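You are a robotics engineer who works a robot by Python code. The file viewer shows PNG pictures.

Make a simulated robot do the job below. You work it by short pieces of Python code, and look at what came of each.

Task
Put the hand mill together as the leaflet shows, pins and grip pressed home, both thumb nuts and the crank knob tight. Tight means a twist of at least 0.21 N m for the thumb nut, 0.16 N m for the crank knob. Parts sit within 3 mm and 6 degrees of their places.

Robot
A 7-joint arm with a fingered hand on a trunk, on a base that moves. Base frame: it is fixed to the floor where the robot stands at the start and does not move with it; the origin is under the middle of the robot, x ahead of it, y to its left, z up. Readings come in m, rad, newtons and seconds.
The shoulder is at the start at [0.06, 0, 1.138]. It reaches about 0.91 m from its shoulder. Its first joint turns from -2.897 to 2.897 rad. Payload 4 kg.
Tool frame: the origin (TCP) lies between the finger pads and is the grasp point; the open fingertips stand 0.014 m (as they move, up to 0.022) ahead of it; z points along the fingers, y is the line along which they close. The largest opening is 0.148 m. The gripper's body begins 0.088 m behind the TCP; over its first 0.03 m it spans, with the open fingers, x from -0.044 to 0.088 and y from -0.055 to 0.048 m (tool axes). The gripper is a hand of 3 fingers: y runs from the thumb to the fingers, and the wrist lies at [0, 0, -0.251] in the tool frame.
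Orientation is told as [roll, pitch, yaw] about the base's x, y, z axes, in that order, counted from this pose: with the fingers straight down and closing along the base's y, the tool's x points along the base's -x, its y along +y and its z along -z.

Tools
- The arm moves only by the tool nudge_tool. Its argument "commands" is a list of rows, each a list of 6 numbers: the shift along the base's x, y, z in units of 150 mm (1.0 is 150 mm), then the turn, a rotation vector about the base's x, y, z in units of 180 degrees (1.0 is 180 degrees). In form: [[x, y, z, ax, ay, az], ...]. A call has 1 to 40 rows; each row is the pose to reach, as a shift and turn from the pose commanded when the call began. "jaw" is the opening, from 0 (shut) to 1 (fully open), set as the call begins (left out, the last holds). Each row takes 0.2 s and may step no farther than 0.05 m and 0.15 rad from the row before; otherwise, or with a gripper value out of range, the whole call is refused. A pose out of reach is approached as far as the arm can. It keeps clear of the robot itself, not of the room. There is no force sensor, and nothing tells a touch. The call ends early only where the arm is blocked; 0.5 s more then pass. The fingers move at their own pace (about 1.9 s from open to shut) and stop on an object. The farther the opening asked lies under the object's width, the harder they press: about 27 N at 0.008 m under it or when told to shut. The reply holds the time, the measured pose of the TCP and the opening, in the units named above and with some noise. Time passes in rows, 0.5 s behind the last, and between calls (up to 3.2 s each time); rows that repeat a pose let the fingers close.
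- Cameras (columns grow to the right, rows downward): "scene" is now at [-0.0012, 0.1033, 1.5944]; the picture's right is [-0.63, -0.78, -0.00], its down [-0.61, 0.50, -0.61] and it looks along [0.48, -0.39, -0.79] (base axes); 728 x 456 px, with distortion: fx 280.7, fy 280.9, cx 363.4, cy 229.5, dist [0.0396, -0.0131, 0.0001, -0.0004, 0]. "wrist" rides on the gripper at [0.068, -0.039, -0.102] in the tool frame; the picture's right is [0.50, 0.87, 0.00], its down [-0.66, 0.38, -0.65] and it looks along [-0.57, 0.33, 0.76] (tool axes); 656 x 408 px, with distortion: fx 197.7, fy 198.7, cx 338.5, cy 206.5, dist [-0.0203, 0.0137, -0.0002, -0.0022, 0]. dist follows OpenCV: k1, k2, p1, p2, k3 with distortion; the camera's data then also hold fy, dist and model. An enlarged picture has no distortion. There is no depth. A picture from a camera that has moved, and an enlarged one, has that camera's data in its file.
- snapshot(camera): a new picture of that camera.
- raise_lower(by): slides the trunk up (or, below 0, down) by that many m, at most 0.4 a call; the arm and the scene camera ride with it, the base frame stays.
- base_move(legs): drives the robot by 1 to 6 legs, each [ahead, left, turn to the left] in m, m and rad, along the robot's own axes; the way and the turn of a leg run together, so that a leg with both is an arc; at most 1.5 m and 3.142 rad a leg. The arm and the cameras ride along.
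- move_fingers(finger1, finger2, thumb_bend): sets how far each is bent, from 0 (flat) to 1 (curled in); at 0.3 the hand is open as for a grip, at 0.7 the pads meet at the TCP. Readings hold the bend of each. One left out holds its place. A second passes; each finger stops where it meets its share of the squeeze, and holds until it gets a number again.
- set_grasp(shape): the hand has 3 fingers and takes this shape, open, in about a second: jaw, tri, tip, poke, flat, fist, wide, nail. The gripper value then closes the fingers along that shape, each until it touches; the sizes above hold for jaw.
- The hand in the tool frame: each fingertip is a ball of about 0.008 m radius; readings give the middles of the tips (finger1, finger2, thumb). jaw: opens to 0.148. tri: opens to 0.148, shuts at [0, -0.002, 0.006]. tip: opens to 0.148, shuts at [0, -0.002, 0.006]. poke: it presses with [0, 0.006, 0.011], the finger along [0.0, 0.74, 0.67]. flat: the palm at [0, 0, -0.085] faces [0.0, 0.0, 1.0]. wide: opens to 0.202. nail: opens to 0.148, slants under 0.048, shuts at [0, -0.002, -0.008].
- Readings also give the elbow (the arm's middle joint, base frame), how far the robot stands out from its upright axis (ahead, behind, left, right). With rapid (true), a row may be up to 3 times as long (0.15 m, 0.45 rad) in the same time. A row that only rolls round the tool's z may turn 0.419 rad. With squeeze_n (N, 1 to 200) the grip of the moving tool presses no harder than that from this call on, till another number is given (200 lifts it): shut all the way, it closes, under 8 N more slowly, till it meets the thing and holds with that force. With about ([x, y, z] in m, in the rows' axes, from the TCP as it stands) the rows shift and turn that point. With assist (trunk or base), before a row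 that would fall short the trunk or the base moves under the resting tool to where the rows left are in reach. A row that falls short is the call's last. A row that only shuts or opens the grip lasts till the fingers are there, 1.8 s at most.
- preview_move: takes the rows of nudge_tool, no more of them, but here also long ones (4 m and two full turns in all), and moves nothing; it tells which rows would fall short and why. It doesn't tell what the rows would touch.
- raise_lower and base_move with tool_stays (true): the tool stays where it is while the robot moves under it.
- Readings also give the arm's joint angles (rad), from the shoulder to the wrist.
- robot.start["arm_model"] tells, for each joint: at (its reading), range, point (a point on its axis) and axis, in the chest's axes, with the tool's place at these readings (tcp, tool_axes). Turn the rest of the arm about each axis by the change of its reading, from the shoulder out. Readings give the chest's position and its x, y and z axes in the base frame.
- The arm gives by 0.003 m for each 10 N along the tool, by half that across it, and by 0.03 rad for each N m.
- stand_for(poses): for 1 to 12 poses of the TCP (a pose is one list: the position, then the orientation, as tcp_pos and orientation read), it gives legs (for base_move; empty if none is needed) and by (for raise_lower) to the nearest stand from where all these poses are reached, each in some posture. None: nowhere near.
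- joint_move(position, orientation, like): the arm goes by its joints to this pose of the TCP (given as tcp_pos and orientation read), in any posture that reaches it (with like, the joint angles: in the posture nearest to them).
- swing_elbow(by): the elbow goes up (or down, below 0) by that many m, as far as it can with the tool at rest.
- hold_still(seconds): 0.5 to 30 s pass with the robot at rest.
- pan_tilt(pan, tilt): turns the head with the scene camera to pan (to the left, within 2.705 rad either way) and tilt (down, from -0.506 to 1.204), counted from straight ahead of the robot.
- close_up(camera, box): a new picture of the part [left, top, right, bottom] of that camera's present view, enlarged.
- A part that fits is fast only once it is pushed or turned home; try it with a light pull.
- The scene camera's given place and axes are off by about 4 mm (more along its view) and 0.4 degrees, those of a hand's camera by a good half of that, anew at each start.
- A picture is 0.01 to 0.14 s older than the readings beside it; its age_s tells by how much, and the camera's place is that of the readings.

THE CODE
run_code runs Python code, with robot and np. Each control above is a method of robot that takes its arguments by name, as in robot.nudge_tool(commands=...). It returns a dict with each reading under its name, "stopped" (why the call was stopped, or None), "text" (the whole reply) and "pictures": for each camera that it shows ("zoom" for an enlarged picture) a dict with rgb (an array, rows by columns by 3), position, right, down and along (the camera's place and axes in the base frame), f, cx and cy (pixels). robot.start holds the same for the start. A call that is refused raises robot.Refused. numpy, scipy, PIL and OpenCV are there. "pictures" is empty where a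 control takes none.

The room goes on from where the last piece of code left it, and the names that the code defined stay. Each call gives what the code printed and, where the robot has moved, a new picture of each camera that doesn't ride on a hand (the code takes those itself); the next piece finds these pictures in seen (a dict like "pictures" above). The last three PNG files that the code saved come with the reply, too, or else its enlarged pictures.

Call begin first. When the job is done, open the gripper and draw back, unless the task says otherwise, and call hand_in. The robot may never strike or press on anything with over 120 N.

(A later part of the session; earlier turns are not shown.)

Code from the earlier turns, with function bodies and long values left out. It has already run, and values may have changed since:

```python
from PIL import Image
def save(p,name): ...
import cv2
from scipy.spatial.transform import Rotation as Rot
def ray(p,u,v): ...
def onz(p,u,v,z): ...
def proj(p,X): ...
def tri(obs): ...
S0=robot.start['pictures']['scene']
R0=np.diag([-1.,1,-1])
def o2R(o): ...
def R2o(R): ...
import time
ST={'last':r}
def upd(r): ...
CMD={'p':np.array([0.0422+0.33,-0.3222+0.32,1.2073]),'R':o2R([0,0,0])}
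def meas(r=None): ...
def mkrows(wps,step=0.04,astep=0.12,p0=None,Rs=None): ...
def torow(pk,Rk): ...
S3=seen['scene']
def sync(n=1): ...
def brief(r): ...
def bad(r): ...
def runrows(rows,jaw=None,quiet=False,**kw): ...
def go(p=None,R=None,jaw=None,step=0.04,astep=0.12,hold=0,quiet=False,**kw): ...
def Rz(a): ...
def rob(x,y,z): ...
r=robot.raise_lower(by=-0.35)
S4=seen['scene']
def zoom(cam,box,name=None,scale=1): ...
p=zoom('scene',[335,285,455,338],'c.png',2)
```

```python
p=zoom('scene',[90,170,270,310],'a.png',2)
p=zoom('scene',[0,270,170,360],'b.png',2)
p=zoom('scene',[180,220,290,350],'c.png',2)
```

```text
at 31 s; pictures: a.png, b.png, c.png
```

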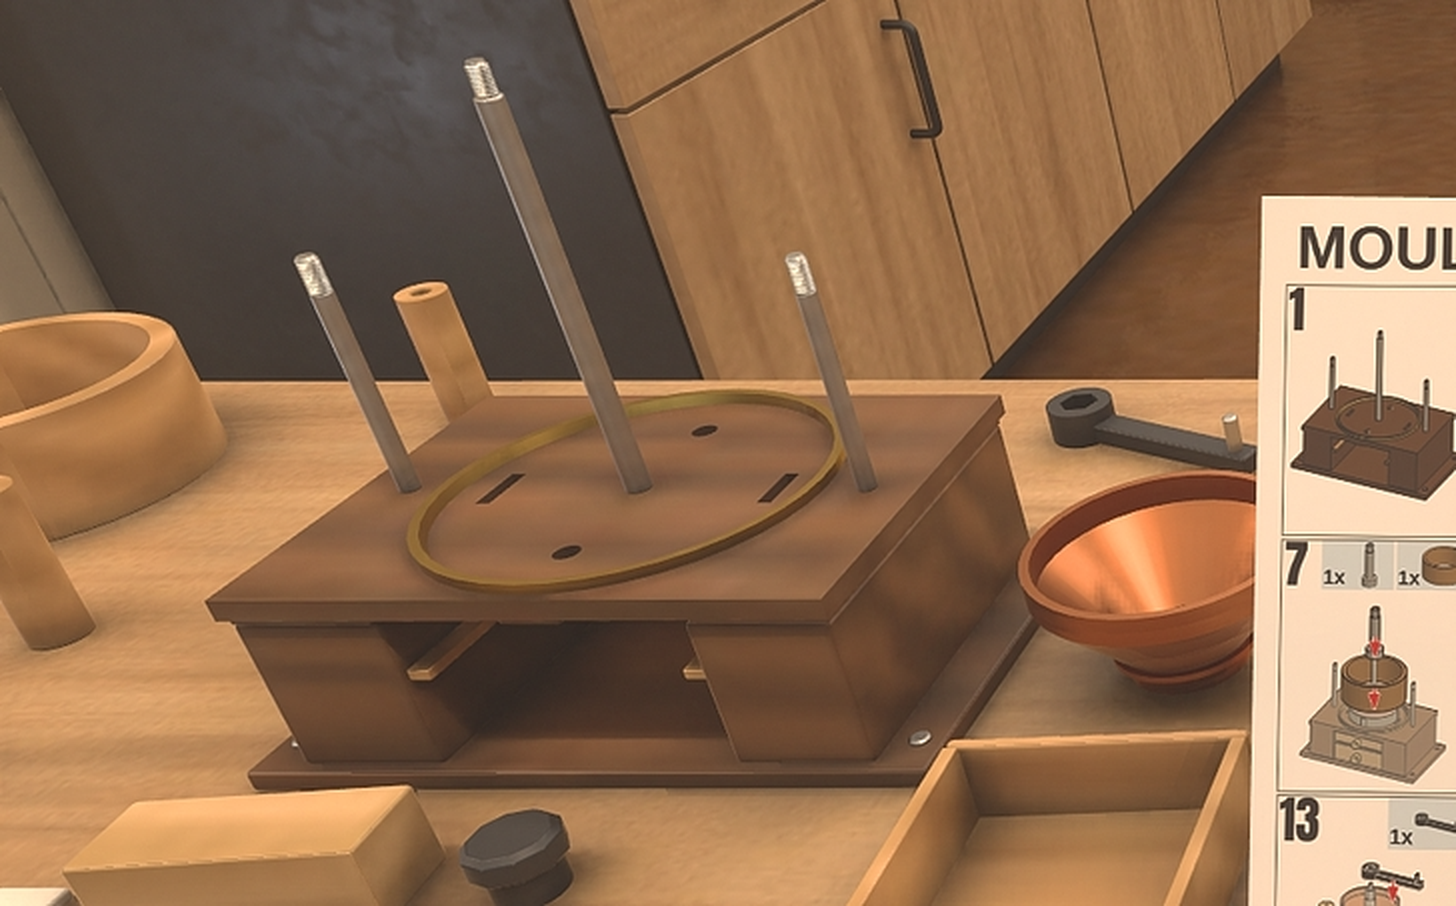

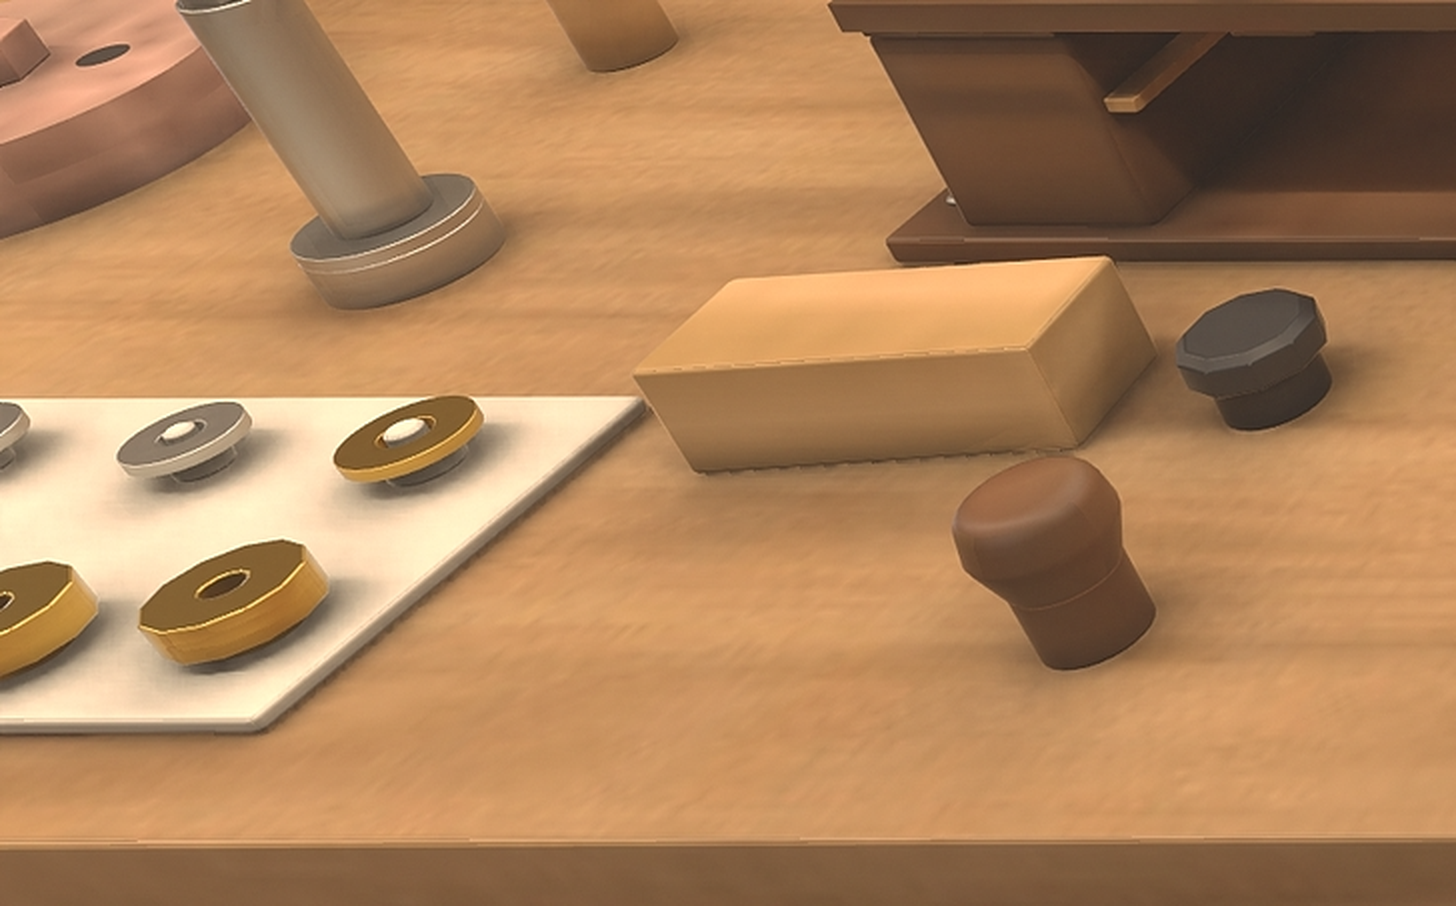

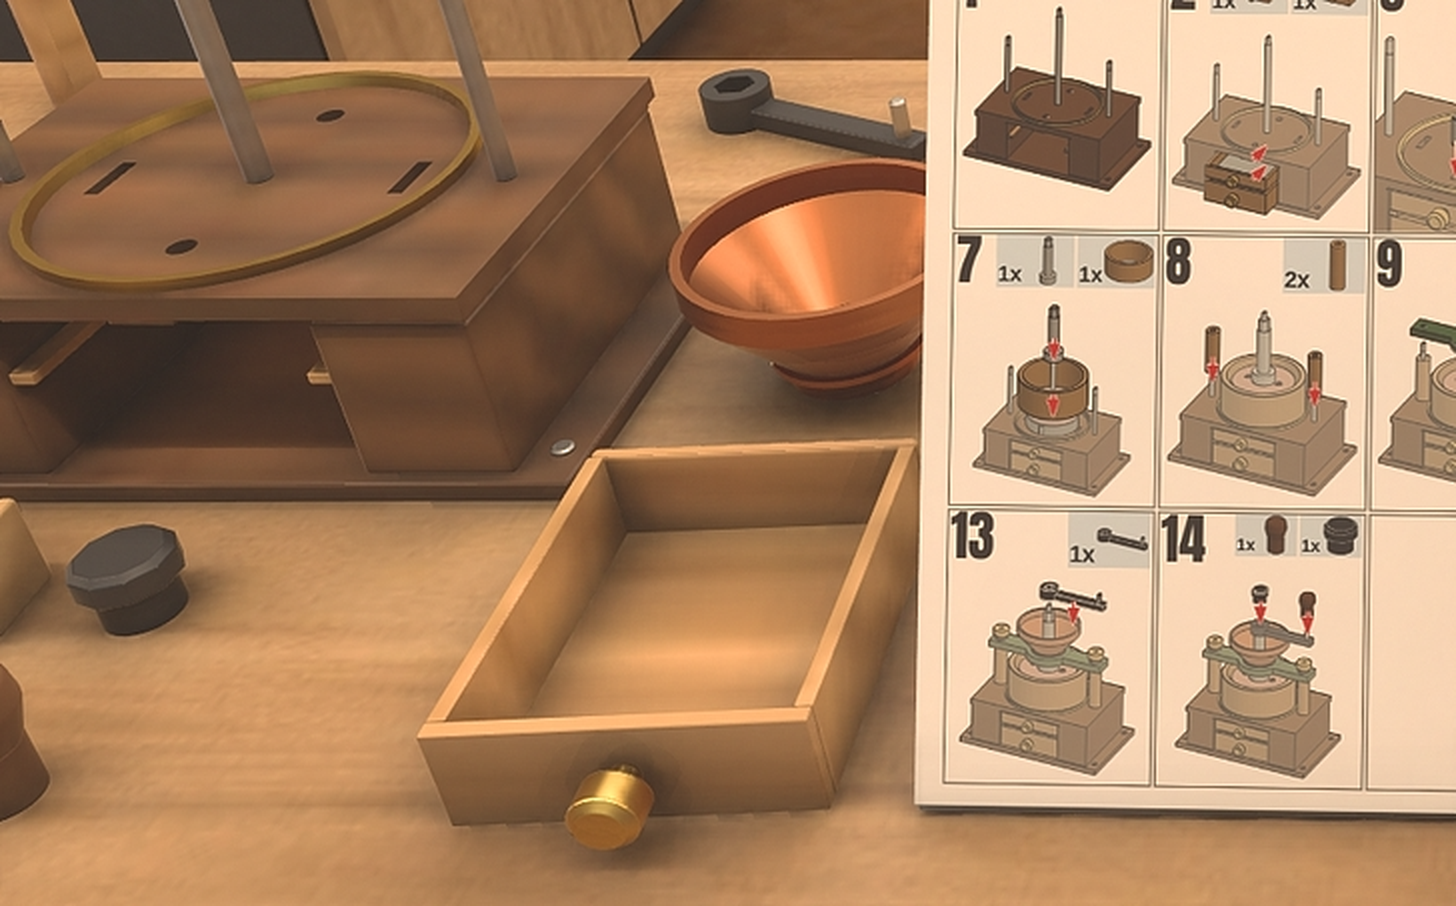

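```python
r=robot.raise_lower(by=0.36);upd(r)
r=robot.base_move(legs=[[0,0.55,0]]);upd(r);sync()
r=robot.pan_tilt(pan=0,tilt=0.95);upd(r)
print(r['text'])
W=robot.snapshot(camera='wrist')['pictures']['wrist']; save(W,'a.png')
```

```text
t: 40.6
tcp_pos: [-0.2525, -1.0091, 1.2097]
orientation: [0.001, -0.003, -0.293]
grip_width: 0.1479
shape: jaw
bend: [0.3, 0.3, 0.3]
fingertips: [[0.0704, 0.0409, 0.0061], [-0.0709, 0.04, 0.0068], [0.0002, -0.0826, 0.0058]]
joint angles: [-1.267, -0.906, -1.836, 0.754, -0.923, 1.887, -2.66]
elbow: [-0.2819, -0.7086, 1.3378]
trunk travel left (down, up): [-0.575, 0.015]
robot x, y, heading: [-0.2197, -0.4474, -0.276]
stands out: [0.261, 0.336, 0.329, 0.642]
chest position: [-0.2197, -0.4446, 1.1394]
chest axes: [[0.9618, -0.2736, 0.0], [0.2736, 0.9618, 0.0001], [-0.0001, -0.0001, 1.0]]
head pan, tilt: [0.0, 0.951]
at 41 s; pictures: scene, a.png
```

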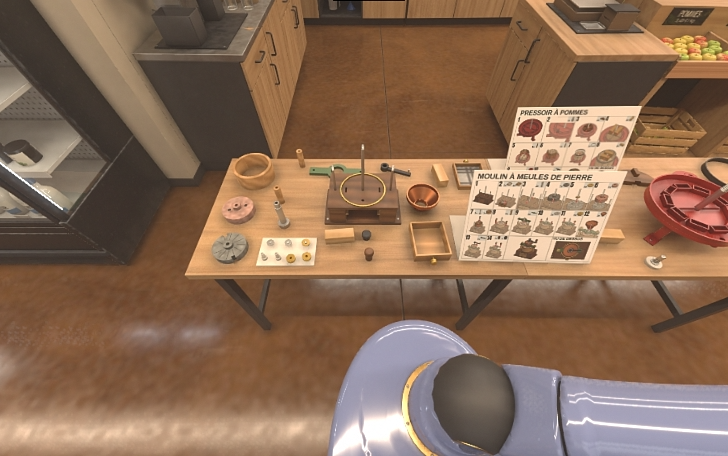

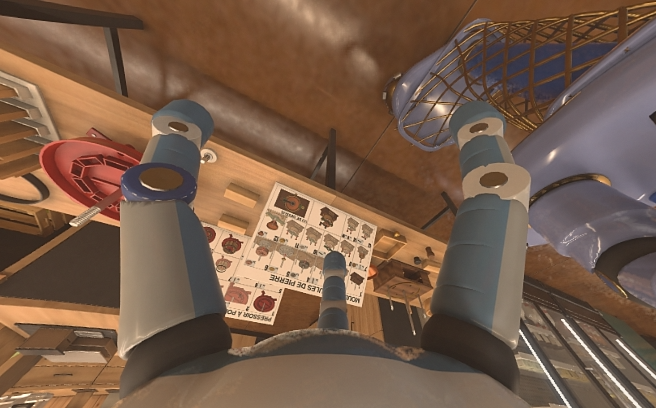

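```python
S5=seen['scene']
r=go(rob(0.15,-0.5,1.05),o2R([0,0,-0.3]))
r=go(R=o2R([0,0,-0.3-2.5]),astep=0.3)
r=go(R=o2R([0,0,-0.3-4.9]),astep=0.3)
W=robot.snapshot(camera='wrist')['pictures']['wrist']; 
Image.fromarray(W['rgb'][::-1,::-1]).resize((1312,816)).save('a.png')
```

```text
t=42.0 p=[-0.2146, -0.9632, 1.0502] o=[0.0, 0.006, -0.303] w=0.1479 bend=[0.3, 0.3, 0.3] q=[-0.986, -0.949, -1.799, 1.515, -0.934, 1.422, -2.309]
t=44.2 p=[-0.2109, -0.9688, 1.0509] o=[-0.001, 0.003, -2.805] w=0.1479 bend=[0.3, 0.3, 0.3] q=[-1.14, -0.73, -2.18, 1.494, -0.613, 1.244, -0.005]
t=46.4 p=[-0.212, -0.968, 1.0517] o=[-0.001, 0.004, 1.078] w=0.1479 bend=[0.3, 0.3, 0.3] q=[-1.159, -0.703, -2.227, 1.497, -0.578, 1.222, 2.37]
at 46 s; pictures: scene, a.png
```

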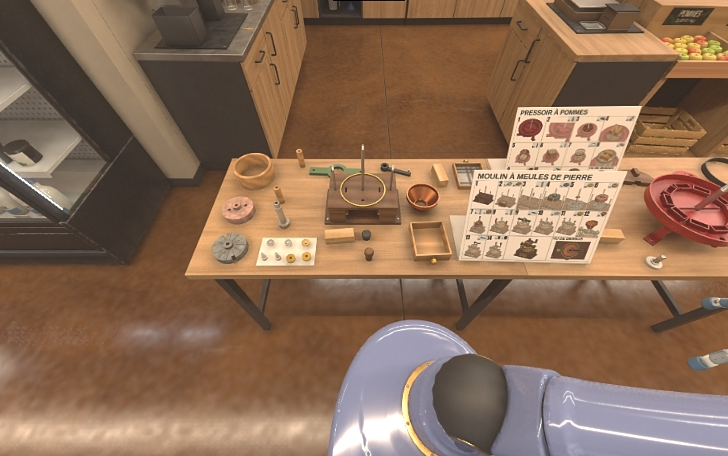

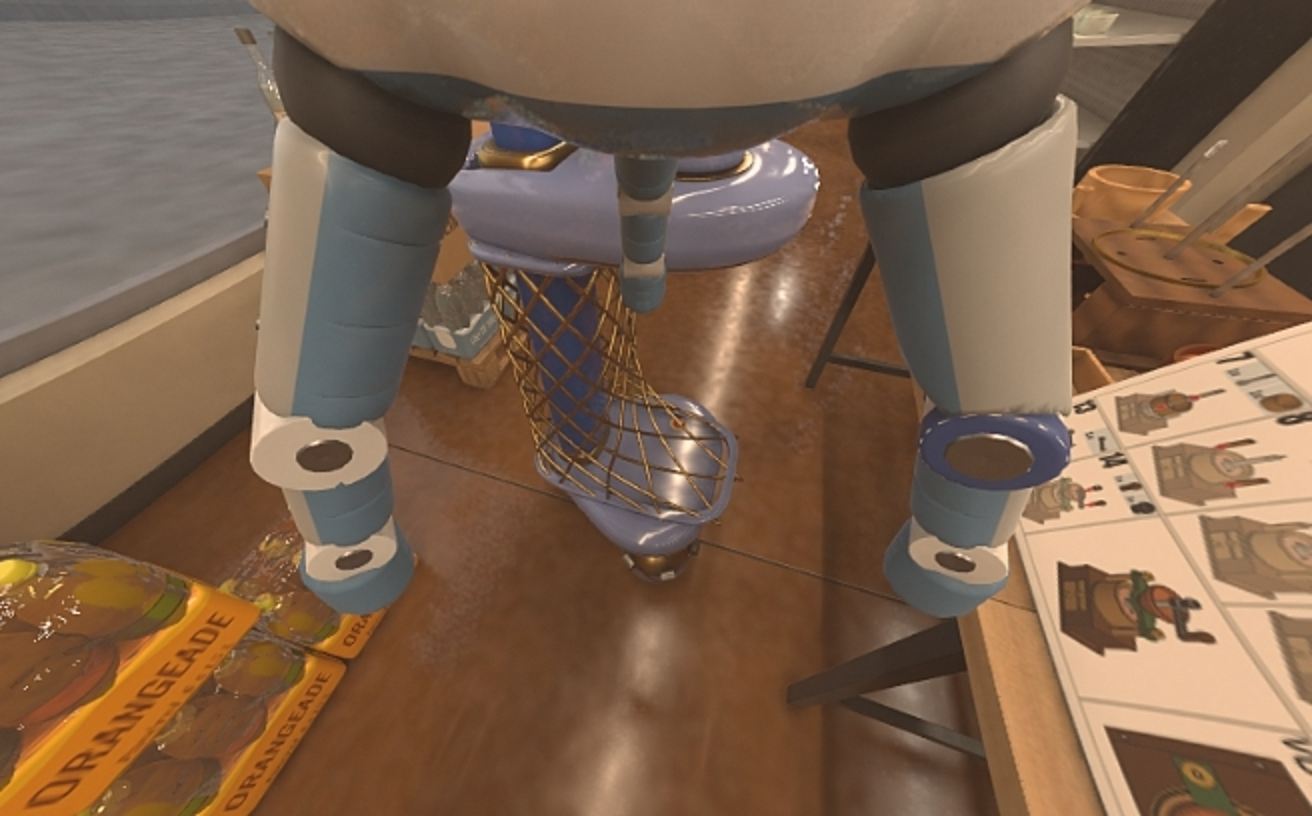

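```python
def torob(X):
    c=np.array(ST['last']['chest position']);A=np.array(ST['last']['chest axes'])
    h=np.arctan2(A[1][0],A[0][0]) if A[1][0]*ST['last']['robot x, y, heading'][2]>0 else np.arctan2(A[0][1],A[0][0])
    return Rz(-h)@(X-np.array([c[0],c[1],0]))
for (u,v) in [(818,185),(790,240),(700,270),(600,275),(635,330),(735,450),(690,395),(660,580)]:
    o,d=ray(W,655.5-u/2,407.5-v/2); o2=torob(o); d2=torob(o+d)-o2
    print((u,v),[ (o2+d2*(yy-o2[1])/d2[1]).round(3) for yy in (0,-0.1,-0.2)])
```

```text
(818, 185) [array([0.232, 0.   , 0.952]), array([ 0.222, -0.1  ,  0.986]), array([ 0.212, -0.2  ,  1.021])]
(790, 240) [array([0.22 , 0.   , 0.877]), array([ 0.212, -0.1  ,  0.925]), array([ 0.204, -0.2  ,  0.973])]
(700, 270) [array([0.1  , 0.   , 0.809]), array([ 0.112, -0.1  ,  0.868]), array([ 0.125, -0.2  ,  0.928])]
(600, 275) [array([-0.074,  0.   ,  0.767]), array([-0.031, -0.1  ,  0.834]), array([ 0.012, -0.2  ,  0.901])]
(635, 330) [array([-0.009,  0.   ,  0.66 ]), array([ 0.022, -0.1  ,  0.746]), array([ 0.054, -0.2  ,  0.831])]
(735, 450) [array([0.242, 0.   , 0.36 ]), array([ 0.23 , -0.1  ,  0.497]), array([ 0.218, -0.2  ,  0.635])]
(690, 395) [array([0.115, 0.   , 0.514]), array([ 0.125, -0.1  ,  0.625]), array([ 0.135, -0.2  ,  0.735])]
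(660, 580) [array([ 0.113,  0.   , -0.777]), array([ 0.124, -0.1  , -0.442]), array([ 0.134, -0.2  , -0.107])]
at 46 s; pictures: none, as the robot has not moved
```

```python
r=go(R=o2R([0,0,-0.3-3.0]),astep=0.3)
r=go(rob(0.2,-0.42,1.15),o2R([0,0,-0.3-1.57]))
t0=time.time();P=[];A=[];T=[];O=[]
for i in range(12):
    r=robot.snapshot(camera='wrist');p=r['pictures']['wrist'];P.append(p['position']);A.append(p['along'])
print(time.time()-t0,r.keys());print(r['text'])
print(np.array(P));print(np.array(A))
for i in range(12):
    r=upd(robot.hold_still(seconds=0.5));T.append(r['tcp_pos']+r['orientation']+r['chest position']+r['joint angles'])
print(np.array(T));print(CMD['p'],R2o(CMD['R']))
```

```text
t=48.2 p=[-0.2119, -0.969, 1.0506] o=[0.0, 0.003, 2.991] w=0.1479 bend=[0.3, 0.3, 0.3] q=[-1.011, -0.918, -1.859, 1.497, -0.883, 1.388, 0.646]
t=51.2 p=[-0.1423, -0.9044, 1.1507] o=[0.002, 0.001, -1.87] w=0.1479 bend=[0.3, 0.3, 0.3] q=[-0.953, -0.911, -1.443, 1.588, -0.904, 1.662, -0.501]
10.059687614440918 dict_keys(['stopped', 'text', 'taken', 'pictures'])
taken
[[-0.16   -0.8272  1.2522]
 [-0.16   -0.8272  1.2522]
 [-0.16   -0.8272  1.2522]
 [-0.16   -0.8272  1.2522]
 [-0.16   -0.8272  1.2522]
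 [-0.16   -0.8272  1.2522]
 [-0.16   -0.8272  1.2522]
 [-0.16   -0.8272  1.2522]
 [-0.16   -0.8272  1.2522]
 [-0.16   -0.8272  1.2522]
 [-0.16   -0.8272  1.2522]
 [-0.16   -0.8272  1.2522]]
[[ 0.1463 -0.6366 -0.7572]
 [ 0.1463 -0.6366 -0.7572]
 [ 0.1463 -0.6366 -0.7572]
 [ 0.1463 -0.6366 -0.7572]
 [ 0.1463 -0.6366 -0.7572]
 [ 0.1463 -0.6366 -0.7572]
 [ 0.1463 -0.6366 -0.7572]
 [ 0.1463 -0.6366 -0.7572]
 [ 0.1463 -0.6366 -0.7572]
 [ 0.1463 -0.6366 -0.7572]
 [ 0.1463 -0.6366 -0.7572]
 [ 0.1463 -0.6366 -0.7572]]
[[-0.1424 -0.9045  1.1506  0.      0.001  -1.872  -0.2198 -0.4451  1.1397
  -0.953  -0.911  -1.443   1.588  -0.904   1.662  -0.501 ]
 [-0.1424 -0.9045  1.1506  0.      0.001  -1.872  -0.2198 -0.4451  1.1397
  -0.953  -0.911  -1.443   1.588  -0.904   1.662  -0.501 ]
 [-0.1424 -0.9045  1.1506  0.      0.001  -1.872  -0.2198 -0.4451  1.1397
  -0.953  -0.911  -1.443   1.588  -0.904   1.662  -0.501 ]
 [-0.1424 -0.9045  1.1506  0.      0.001  -1.872  -0.2198 -0.4451  1.1397
  -0.953  -0.911  -1.443   1.588  -0.904   1.662  -0.501 ]
 [-0.1424 -0.9045  1.1506  0.      0.001  -1.872  -0.2198 -0.4451  1.1397
  -0.953  -0.911  -1.443   1.588  -0.904   1.662  -0.501 ]
 [-0.1424 -0.9045  1.1506  0.      0.001  -1.872  -0.2198 -0.4451  1.1397
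  -0.953  -0.911  -1.443   1.588  -0.904   1.662  -0.501 ]
 [-0.1424 -0.9045  1.1506  0.      0.001  -1.872  -0.2198 -0.4451  1.1397
  -0.953  -0.911  -1.443   1.588  -0.904   1.662  -0.501 ]
 [-0.1424 -0.9045  1.1506  0.      0.001  -1.872  -0.2198 -0.4451  1.1397
  -0.953  -0.911  -1.443   1.588  -0.904   1.662  -0.501 ]
 [-0.1424 -0.9045  1.1506  0.      0.001  -1.872  -0.2198 -0.4451  1.1397
  -0.953  -0.911  -1.443   1.588  -0.904   1.662  -0.501 ]
 [-0.1424 -0.9045  1.1506  0.      0.001  -1.872  -0.2198 -0.4451  1.1397
  -0.953  -0.911  -1.443   1.588  -0.904   1.662  -0.501 ]
 [-0.1424 -0.9045  1.1506  0.      0.001  -1.872  -0.2198 -0.4451  1.1397
  -0.953  -0.911  -1.443   1.588  -0.904   1.662  -0.501 ]
 [-0.1424 -0.9045  1.1506  0.      0.001  -1.872  -0.2198 -0.4451  1.1397
  -0.953  -0.911  -1.443   1.588  -0.904   1.662  -0.501 ]]
[-0.1417 -0.906   1.15  ] [ 0.    0.   -1.87]
at 57 s; pictures: scene
```

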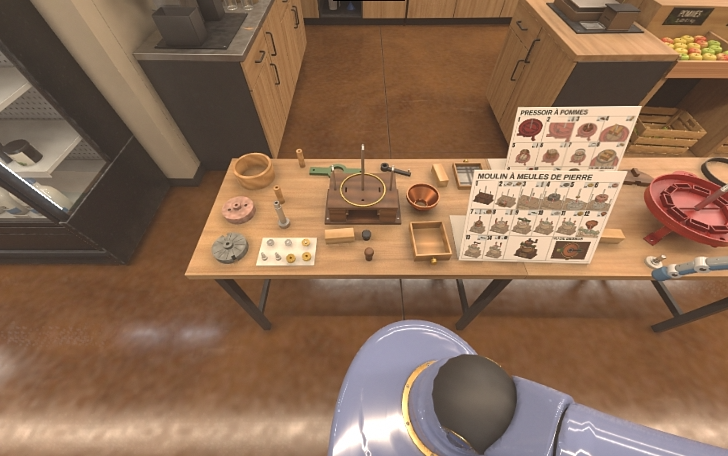

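```python
TH=-0.2845
RT=Rz(TH)
def T2W(x): return RT@np.array(x,float)
def W2T(x): return RT.T@np.array(x,float)
def show(n,obs):
    X,e=tri(obs); print(n,W2T(X),e); return X
show('leaf TL',[(S4,264,201),(S5,472,170),(S3,288,186)])
show('leaf TR',[(S4,451,201),(S5,627,171),(S3,432,187)])
show('leaf BL',[(S4,263,335),(S5,458,260),(S3,295,276)])
show('leaf2 TL',[(S4,362,163),(S5,516,107),(S3,362,125)])
show('spindle top',[(S4,141,180),(S5,363,145),(S0,408,144)])
show('table corner',[(S5,186,275),(S0,272,327),(S3,7,292)])
show('table back corner',[(S5,233,158),(S0,243,200)])
for n,uv,z in [('bed',(230,247),.755),('runner',(238,208),.76),('ring',(253,166),.79),('sp1',(300,150),.8),('sp2',(278,187),.8),('sleeve',(283,222),.74),('bridge',(335,170),.74),('crank',(386,167),.745),('hopper',(423,196),.78),('drawer',(430,240),.76),('sieve',(470,175),.75),('block',(340,234),.76),('block2',(439,172),.76),('knob',(366,234),.755),('grip',(369,252),.77),('card',(287,251),.735)]:
    print(n,W2T(onz(S5,*uv,z)))
print('robot',W2T(ST['last']['chest position']))
for uv in [(268,328),(460,328),(268,280)]: print(W2T(onz(S5,*uv,0)))
```

```text
leaf TL [ 0.5462 -0.6498  1.0242] [0.0031, 0.0011, 0.0024]
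leaf TR [ 0.5331 -1.0718  1.0313] [0.0034, 0.0024, 0.0013]
leaf BL [ 0.3903 -0.6497  0.7691] [0.002, 0.0019, 0.002]
leaf2 TL [ 0.8654 -0.8696  1.0254] [0.0017, 0.0013, 0.0012]
spindle top [ 0.6265 -0.3304  1.0477] [0.0044, 0.0033, 0.0016]
table corner [0.3374 0.2362 0.7641] [0.0023, 0.0022, 0.0037]
table back corner [0.9061 0.244  0.7556] [0.0022, 0.0022]
bed [0.4473 0.1297 0.755 ]
runner [0.6195 0.1459 0.76  ]
ring [0.8211 0.126  0.79  ]
sp1 [ 0.9134 -0.0579  0.8   ]
sp2 [ 0.693  -0.0027  0.8   ]
sleeve [ 0.5688 -0.0292  0.74  ]
bridge [ 0.8557 -0.2077  0.74  ]
crank [ 0.8708 -0.4318  0.745 ]
hopper [ 0.6685 -0.565   0.78  ]
drawer [ 0.4774 -0.571   0.76  ]
sieve [ 0.8163 -0.7861  0.75  ]
block [ 0.5011 -0.2503  0.76  ]
block2 [ 0.8238 -0.654   0.76  ]
knob [ 0.5052 -0.3441  0.755 ]
grip [ 0.4204 -0.3543  0.77  ]
card [ 0.4439 -0.0638  0.735 ]
robot [-0.086  -0.4889  1.1397]
[0.3909 0.1929 0.    ]
[ 0.3976 -0.8706  0.    ]
[0.679  0.2531 0.    ]
at 57 s; pictures: none, as the robot has not moved
```

```python
r=robot.base_move(legs=[[0.16,0.06,-0.006]]);upd(r);sync()
print(r['text']);print('robot',W2T(r['chest position']))
r=robot.pan_tilt(pan=0,tilt=1.0);upd(r)
```

```text
t: 59.3
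tcp_pos: [0.0323, -0.8923, 1.1501]
orientation: [0.001, 0.002, -1.875]
grip_width: 0.1479
shape: jaw
bend: [0.3, 0.3, 0.3]
fingertips: [[0.0704, 0.0409, 0.0061], [-0.0709, 0.04, 0.0068], [0.0002, -0.0826, 0.0058]]
joint angles: [-0.955, -0.911, -1.443, 1.588, -0.904, 1.662, -0.501]
elbow: [-0.17, -0.6458, 1.3485]
trunk travel left (down, up): [-0.575, 0.015]
robot x, y, heading: [-0.0468, -0.433, -0.283]
stands out: [0.261, 0.337, 0.329, 0.504]
chest position: [-0.0436, -0.4328, 1.1406]
chest axes: [[0.9605, -0.2784, -0.0001], [0.2784, 0.9605, 0.0], [0.0001, 0.0, 1.0]]
head pan, tilt: [0.0, 0.951]
robot [ 0.0796 -0.4276  1.1406]
at 60 s; pictures: scene
```

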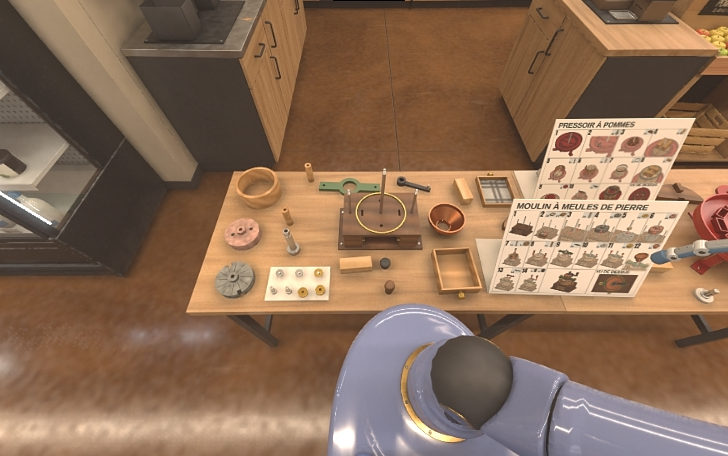

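```python
S6=seen['scene']
ZA=zoom('scene',[165,175,325,335],'a.png',2)
ZB=zoom('scene',[280,160,440,320],'b.png',2)
ZC=zoom('scene',[390,170,550,330],'c.png',2)
```

```text
at 60 s; pictures: a.png, b.png, c.png
```

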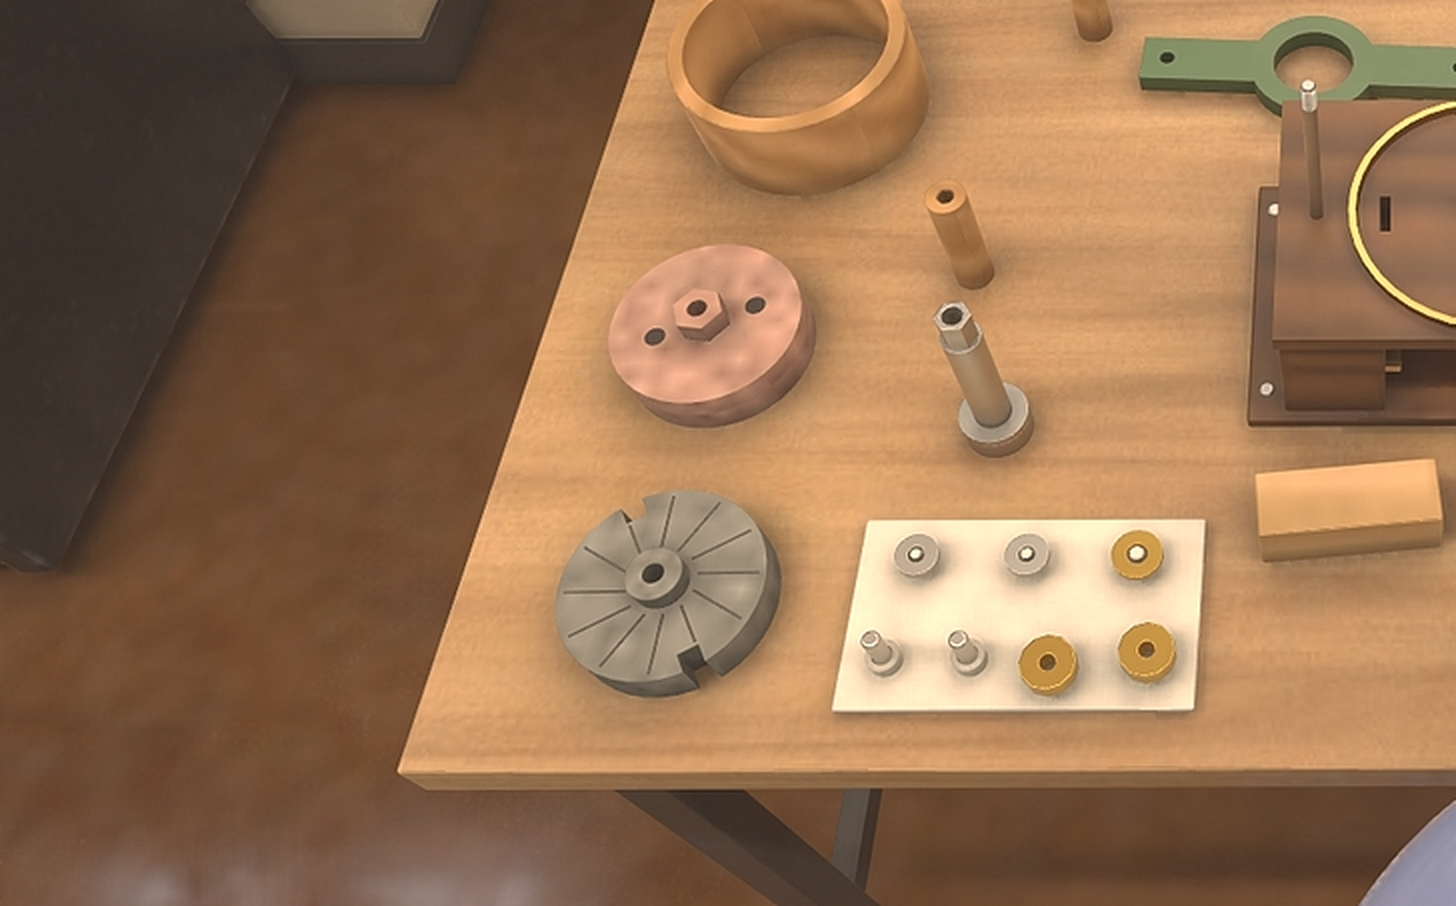

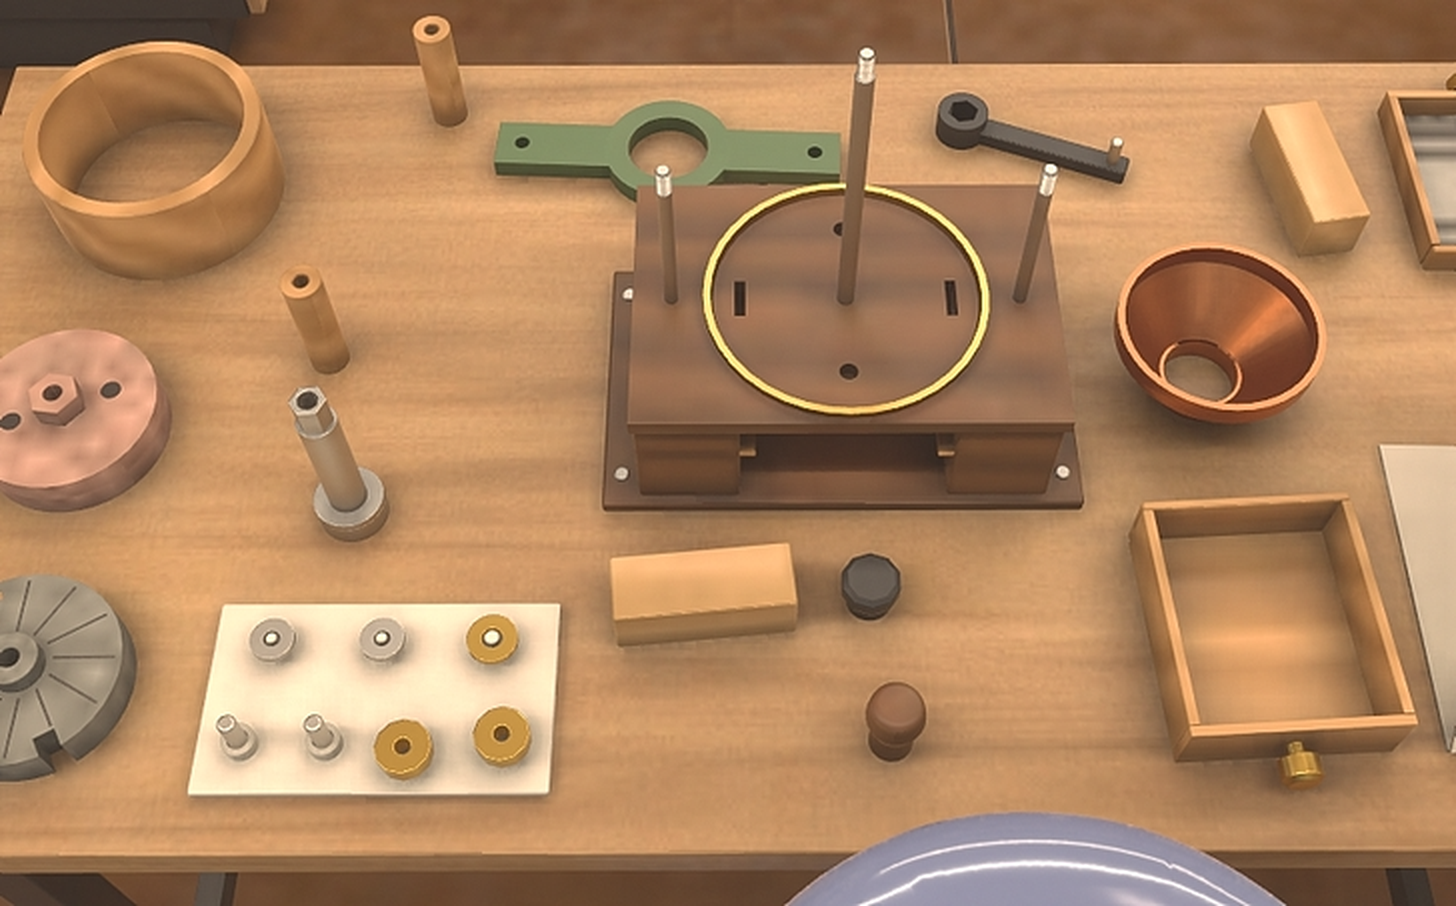

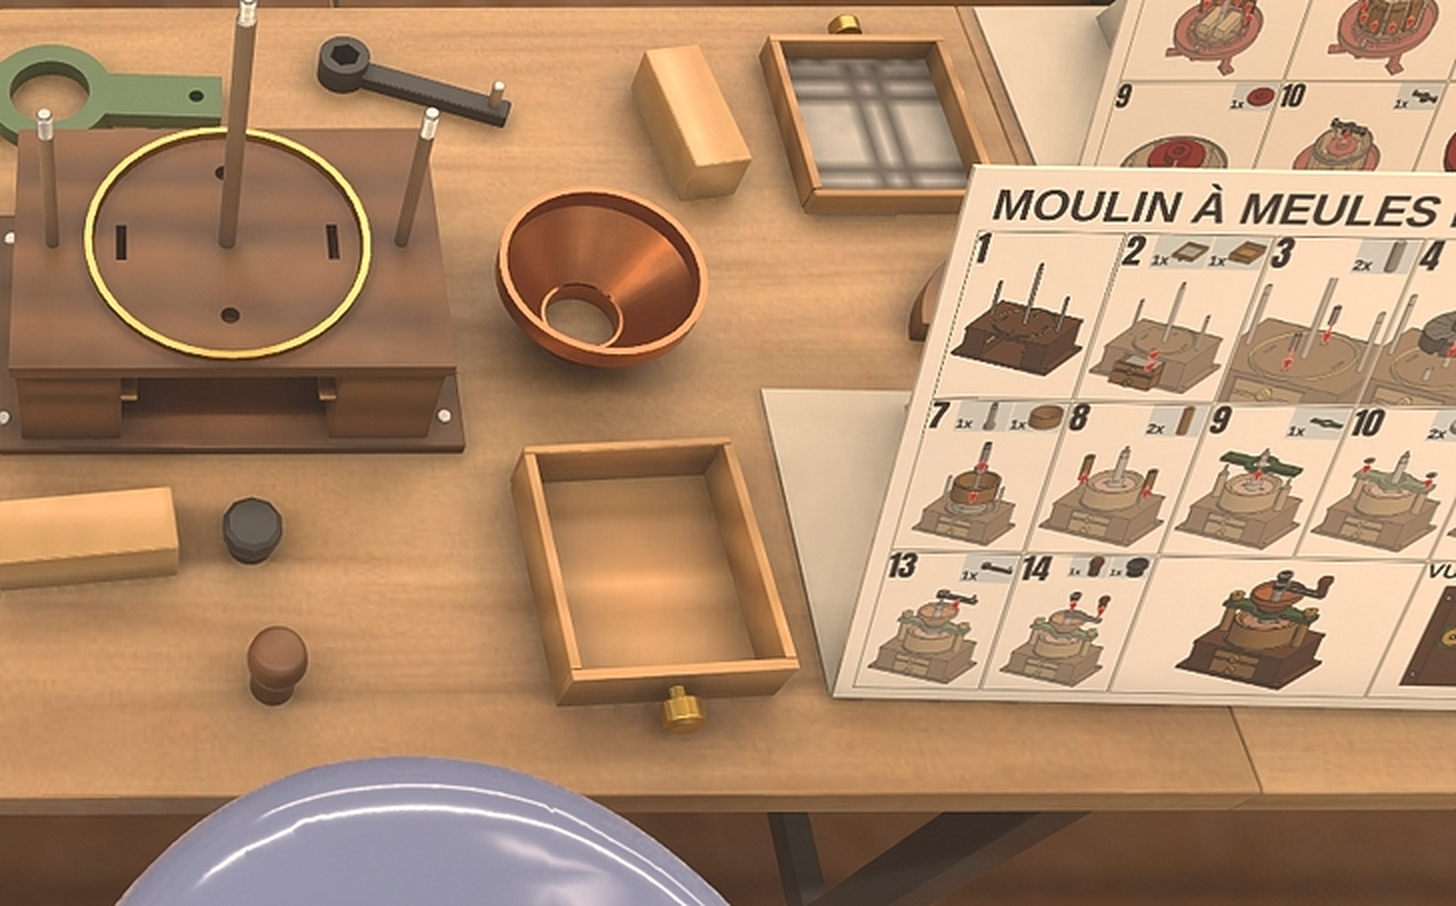

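```python
from scipy.optimize import least_squares
from scipy.ndimage import map_coordinates, gaussian_filter
from PIL import ImageDraw
def camT(p):
    q=dict(p)
    for k in('position','right','down','along'): q[k]=W2T(p[k])
    Rm=np.array([q['right'],q['down'],q['along']]).T; U,_,Vt=np.linalg.svd(Rm); Rm=U@Vt
    q['right'],q['down'],q['along']=Rm.T
    return q
def camR(p): return np.array([p['right'],p['down'],p['along']]).T
def setpose(p,pos,Rm):
    q=dict(p); q['position']=np.array(pos); q['right'],q['down'],q['along']=Rm.T; return q
CAL={'wrist':np.zeros(6),'scene':np.zeros(6)}
def corr(p,d):
    Rm=camR(p); return setpose(p,p['position']+Rm@d[:3],Rm@Rot.from_rotvec(d[3:]).as_matrix())
def projN(p,X):
    X=np.array(X,float); c=(X-p['position'])@camR(p)
    x,y=c[...,0]/c[...,2],c[...,1]/c[...,2]
    if p.get('dist') is not None:
        k1,k2,p1,p2,k3=p['dist']; r2=x*x+y*y; k=1+k1*r2+k2*r2*r2+k3*r2**3
        x,y=x*k+2*p1*x*y+p2*(r2+2*x*x), y*k+p1*(r2+2*y*y)+2*p2*x*y
    return np.stack([p['cx']+p['f']*x,p['cy']+p.get('fy',p['f'])*y],-1)
def snap(cam):
    raw=camT(robot.snapshot(camera=cam)['pictures'][cam]); q=corr(raw,CAL[cam]); q['raw']=(raw['position'],camR(raw)); q['cam']=cam; return q
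def look(s,X,size,minw=None):
    # zoom of snapshot s's camera round T-point X; size = field height in m
    cam=s['cam']; H,Wd=s['rgb'].shape[:2]
    uv=projN(s,X); dist=(np.array(X)-s['position'])@s['along']
    h=max(size*s['f']/dist/2,H/12 if minw is None else minw); w=h*Wd/H
    h=min(h,H/2);w=min(w,Wd/2)
    if not(0<uv[0]<Wd and 0<uv[1]<H) or dist<=0: return None
    box=[max(0,uv[0]-w),max(0,uv[1]-h),min(Wd,uv[0]+w),min(H,uv[1]+h)]
    z=robot.close_up(camera=cam,box=[float(b) for b in box])['pictures']['zoom']
    raw=camT(z)
    q=setpose(raw,s['position'],camR(s)); q['cam']=cam; q['raw']=(raw['position'],camR(raw))
    q['dR']=float(np.linalg.norm(Rot.from_matrix(camR(raw).T@s['raw'][1]).as_rotvec()))
    return q
def sample(p,X,sig=0):
    uv=projN(p,X); im=p['rgb'].astype(np.float32)
    if sig: im=cv2.GaussianBlur(im,(0,0),sig)
    return cv2.remap(im,uv[...,0].astype(np.float32),uv[...,1].astype(np.float32),cv2.INTER_LINEAR,borderValue=(np.nan,)*3)
def rect(p,c,half,n=700,grid=0.01,marks=()):
    c=np.array(c,float); a=np.linspace(half,-half,n); U,V=np.meshgrid(c[0]+a,c[1]+a,indexing='ij')
    im=np.nan_to_num(sample(p,np.stack([U,V,np.full_like(U,c[2])],-1))).clip(0,255).astype(np.uint8)
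    I=Image.fromarray(im); d=ImageDraw.Draw(I)
    px=lambda u,v:((c[1]+half-v)/(2*half)*(n-1),(c[0]+half-u)/(2*half)*(n-1))
    if grid:
        for g in np.arange(np.ceil((c[0]-half)/grid),(c[0]+half)/grid):
            y=px(g*grid,0)[1]; d.line([0,y,12,y],fill=(0,255,255)); d.text((14,y-5),f'{g*grid*1000:.0f}',fill=(0,255,255))
            for h in np.arange(np.ceil((c[1]-half)/grid),(c[1]+half)/grid):
                x=px(0,h*grid)[0]; d.line([x-2,y,x+2,y],fill=(0,255,255)); d.line([x,y-2,x,y+2],fill=(0,255,255))
        for h in np.arange(np.ceil((c[1]-half)/grid),(c[1]+half)/grid):
            x=px(0,h*grid)[0]; d.line([x,0,x,12],fill=(0,255,255)); d.text((x-10,14),f'{h*grid*1000:.0f}',fill=(0,255,255))
    for m in marks:
        x,y=px(m[0],m[1]); rr=m[2]/(2*half)*(n-1); d.ellipse([x-rr,y-rr,x+rr,y+rr],outline=(255,0,255))
    return I
def tile(ims,name,cols=None,w=None):
    ims=[Image.fromarray(i['rgb']) if isinstance(i,dict) else i for i in ims if i is not None]
    if w: ims=[i.resize((w,int(i.height*w/i.width)),Image.LANCZOS) for i in ims]
    cols=cols or len(ims); cw=max(i.width for i in ims); chh=max(i.height for i in ims)
    out=Image.new('RGB',(cw*cols,chh*((len(ims)+cols-1)//cols)))
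    for k,i in enumerate(ims): out.paste(i,((k%cols)*cw,(k//cols)*chh))
    out.save(name)
def TR(yaw,tilt=0,taz=0):
    # T-frame tool rotation: yaw about z, then fingers lean by tilt toward azimuth taz
    ax=np.array([np.sin(taz),-np.cos(taz),0.])
    return Rot.from_rotvec(ax*tilt).as_matrix()@Rz(yaw)@R0
def cmdT(): return W2T(CMD['p']),RT.T@CMD['R']
def measT(r=None):
    p,R=meas(r); return W2T(p),RT.T@R
def yawof(R):
    M=R@R0.T; return np.arctan2(M[1,0]-M[0,1],M[0,0]+M[1,1])
def briefT(r):
    p,R=measT(r); pc,Rc=cmdT()
    s=f"t={r['t']} pT={p*1000} d={(p-pc)*1000} dR={Rot.from_matrix(R@Rc.T).as_rotvec()*1000} yaw={np.degrees(yawof(R)):.1f} w={r['grip_width']} q={r['joint angles']}"
    return s.replace('  ',' ')
np.set_printoptions(precision=4,suppress=True,linewidth=200)
class Cut(Exception): pass
def gt(p=None,R=None,jaw=None,step=0.04,astep=0.12,hold=0,quiet=False,soft=False,**kw):
    r=go(None if p is None else T2W(p),None if R is None else RT@R,jaw,step,astep,hold,True,**kw)
    if not quiet: print(briefT(r))
    if bad(r) and not soft: raise Cut(r['text'])
    return r
def turn(yaw_to,**kw):
    # roll about vertical tool to the given yaw, choosing the way joint 7 allows
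    q7=ST['last']['joint angles'][6]; y0=yawof(cmdT()[1]); d=(yaw_to-y0+np.pi)%(2*np.pi)-np.pi
    d=min([d,d-2*np.pi,d+2*np.pi],key=lambda e:(abs(q7-e)>2.9,abs(e)))
    n=max(1,int(np.ceil(abs(d)/0.3))); p,R=CMD['p'],CMD['R']
    r=runrows([(p,Rz(d*k/n)@R) for k in range(1,n+1)],quiet=True,**kw)
    if bad(r): raise Cut(r['text'])
    return r
r=gt([0.42,-0.55,1.17],TR(-1.57))
r=gt([0.50,-0.10,1.15],TR(-1.0))
r=gt([0.50,-0.05,1.02],TR(-0.5))
s=snap('wrist'); tile([s],'a.png',w=1312)
```

```text
t=62.7 pT=[ 418.0503 -547.053 1169.6  ] d=[-1.9497 2.947 -0.4  ] dR=[-2.0001 1.9999 -1.502 ] yaw=-90.0 w=0.1479 q=[-1.098, -0.536, -1.082, 2.014, -0.476, 1.421, 0.162]
t=66.2 pT=[ 501.32  -101.7821 1148.3  ] d=[ 1.32  -1.7821 -1.7  ] dR=[-0.8424 -0.5388 -3.5  ] yaw=-57.5 w=0.1479 q=[-1.325, 0.532, -0.899, 1.396, 0.414, 1.408, -0.134]
t=67.7 pT=[ 497.6918 -50.5407 1020.9  ] d=[-2.3082 -0.5407 0.9  ] dR=[-5.6647 4.2321 0.5035] yaw=-28.6 w=0.1479 q=[-1.253, 0.705, -0.686, 1.468, 0.468, 1.141, -0.583]
at 68 s; pictures: scene, a.png
```

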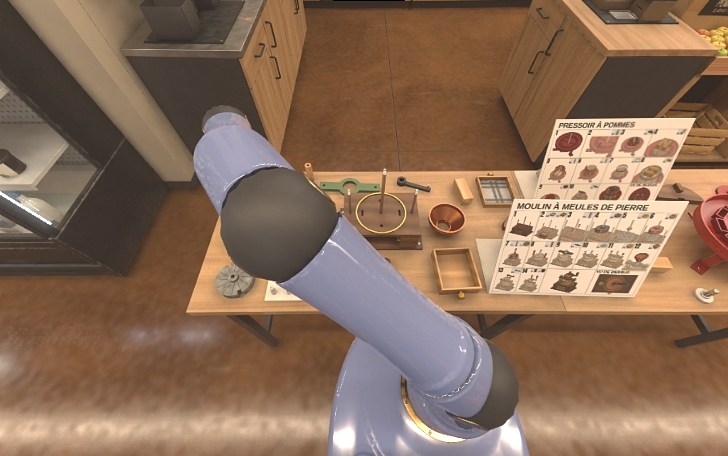

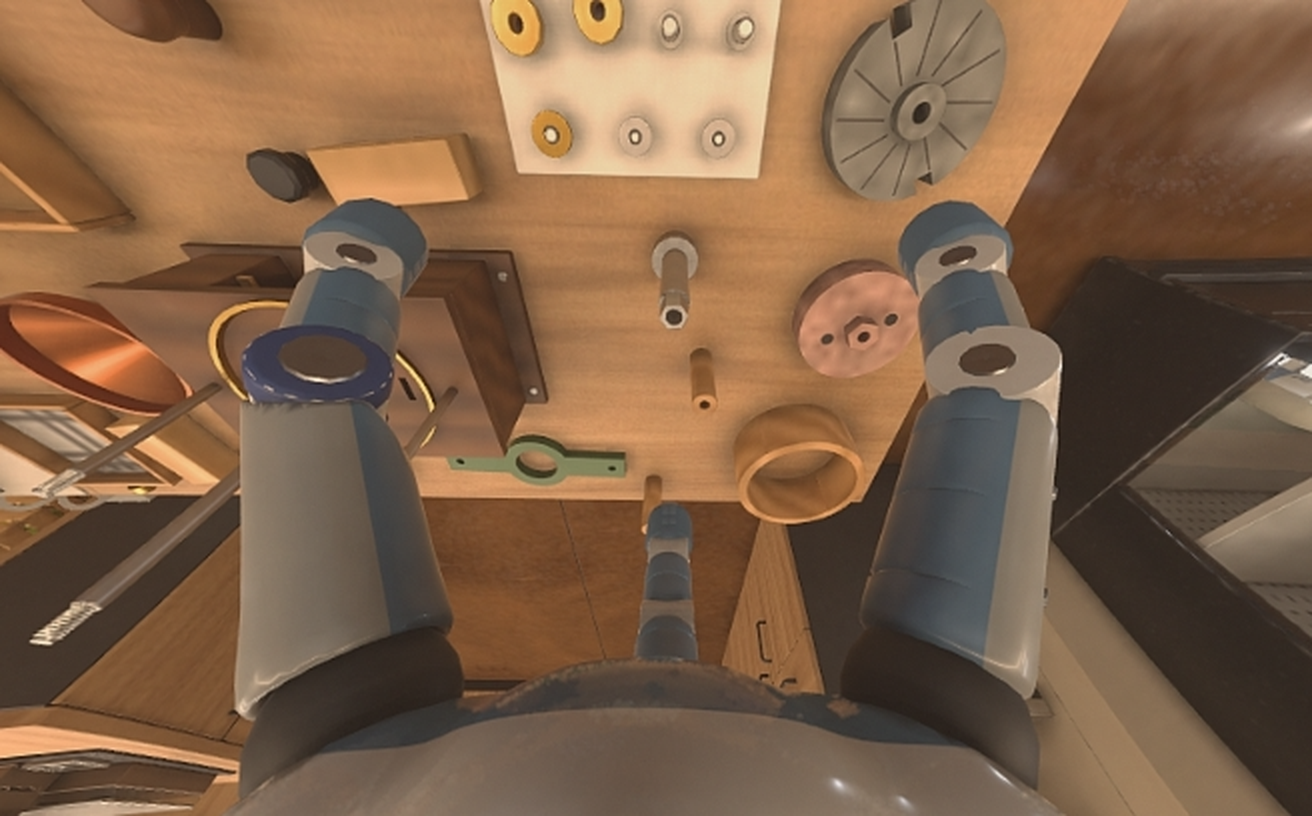

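```python
A_,B_,C_=camT(ZA),camT(ZB),camT(ZC)
h2=lambda x:(x+0.5)/2-0.5
def t2(*obs):
    return tri([(p,h2(u),h2(v)) for p,u,v in obs])
LM={}
for n,o,rad in [('bedhole',[(A_,653,573),(s,921,113)],.0055),('run1',[(A_,654,336),(s,891,319)],.006),('run2',[(A_,755,305),(s,826,339)],.006),('runc',[(A_,697,308),(s,864,337)],.0055),
  ('sp2',[(A_,946,196),(s,704,404)],.0045),('sleeve',[(A_,952,316),(s,674,317)],.0055),('nut1',[(A_,1047,662),(s,598,9)],.0045),('nut2',[(A_,1146,649),(s,516,23)],.0045),
  ('br1',[(B_,522,143),(s,612,468)],.0045),('br2',[(B_,815,152),(s,461,461)],.0045),('w1',[(A_,916,553),(s,717,139)],.004),('w2',[(A_,1026,553),(s,634,136)],.004),('w3',[(A_,1137,553),(s,551,134)],.005),
  ('scr1',[(B_,621,473),(s,503,276)],.004),('scr2',[(B_,628,294),(s,533,391)],.004),('cardBL',[(A_,868,520),(s,758,178)],0),('cardBR',[(A_,1205,520),(s,518,172)],0)]:
    X,e=t2(*o); print(n,X,e); LM[n]=dict(X=X,r=rad)
for n,uv in [('hF',(849,371)),('hB',(841,229)),('spb',(846,298))]:
    print(n,onz(B_,h2(uv[0]),h2(uv[1]),0.85))
```

```text
bedhole [0.4351 0.1163 0.7907] [0.0042, 0.0042]
run1 [0.6052 0.1736 0.7548] [0.0041, 0.0041]
run2 [0.5811 0.0787 0.8338] [0.0047, 0.0047]
runc [0.6228 0.1494 0.7603] [0.0038, 0.0038]
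sp2 [ 0.6282 -0.0256  0.8687] [0.0015, 0.0015]
sleeve [ 0.5305 -0.0515  0.9017] [0.0014, 0.0014]
nut1 [ 0.3896 -0.0981  0.7875] [0.0031, 0.0031]
nut2 [ 0.3968 -0.1488  0.7877] [0.0029, 0.0029]
br1 [ 0.8032 -0.1269  0.7868] [0.0023, 0.0023]
br2 [ 0.8021 -0.3212  0.7803] [0.0015, 0.0015]
w1 [ 0.4508 -0.021   0.7888] [0.004, 0.004]
w2 [ 0.4504 -0.0798  0.7902] [0.0032, 0.0032]
w3 [ 0.4513 -0.1387  0.7876] [0.0024, 0.0024]
scr1 [ 0.5567 -0.2026  0.7818] [0.0008, 0.0008]
scr2 [ 0.6807 -0.2016  0.7868] [0.0006, 0.0006]
cardBL [0.4766 0.0138 0.7747] [0.0037, 0.0037]
cardBR [ 0.4773 -0.1722  0.7743] [0.0021, 0.0021]
hF [ 0.582  -0.3326  0.85  ]
hB [ 0.6827 -0.3312  0.85  ]
spb [ 0.6322 -0.3325  0.85  ]
at 68 s; pictures: none, as the robot has not moved
```

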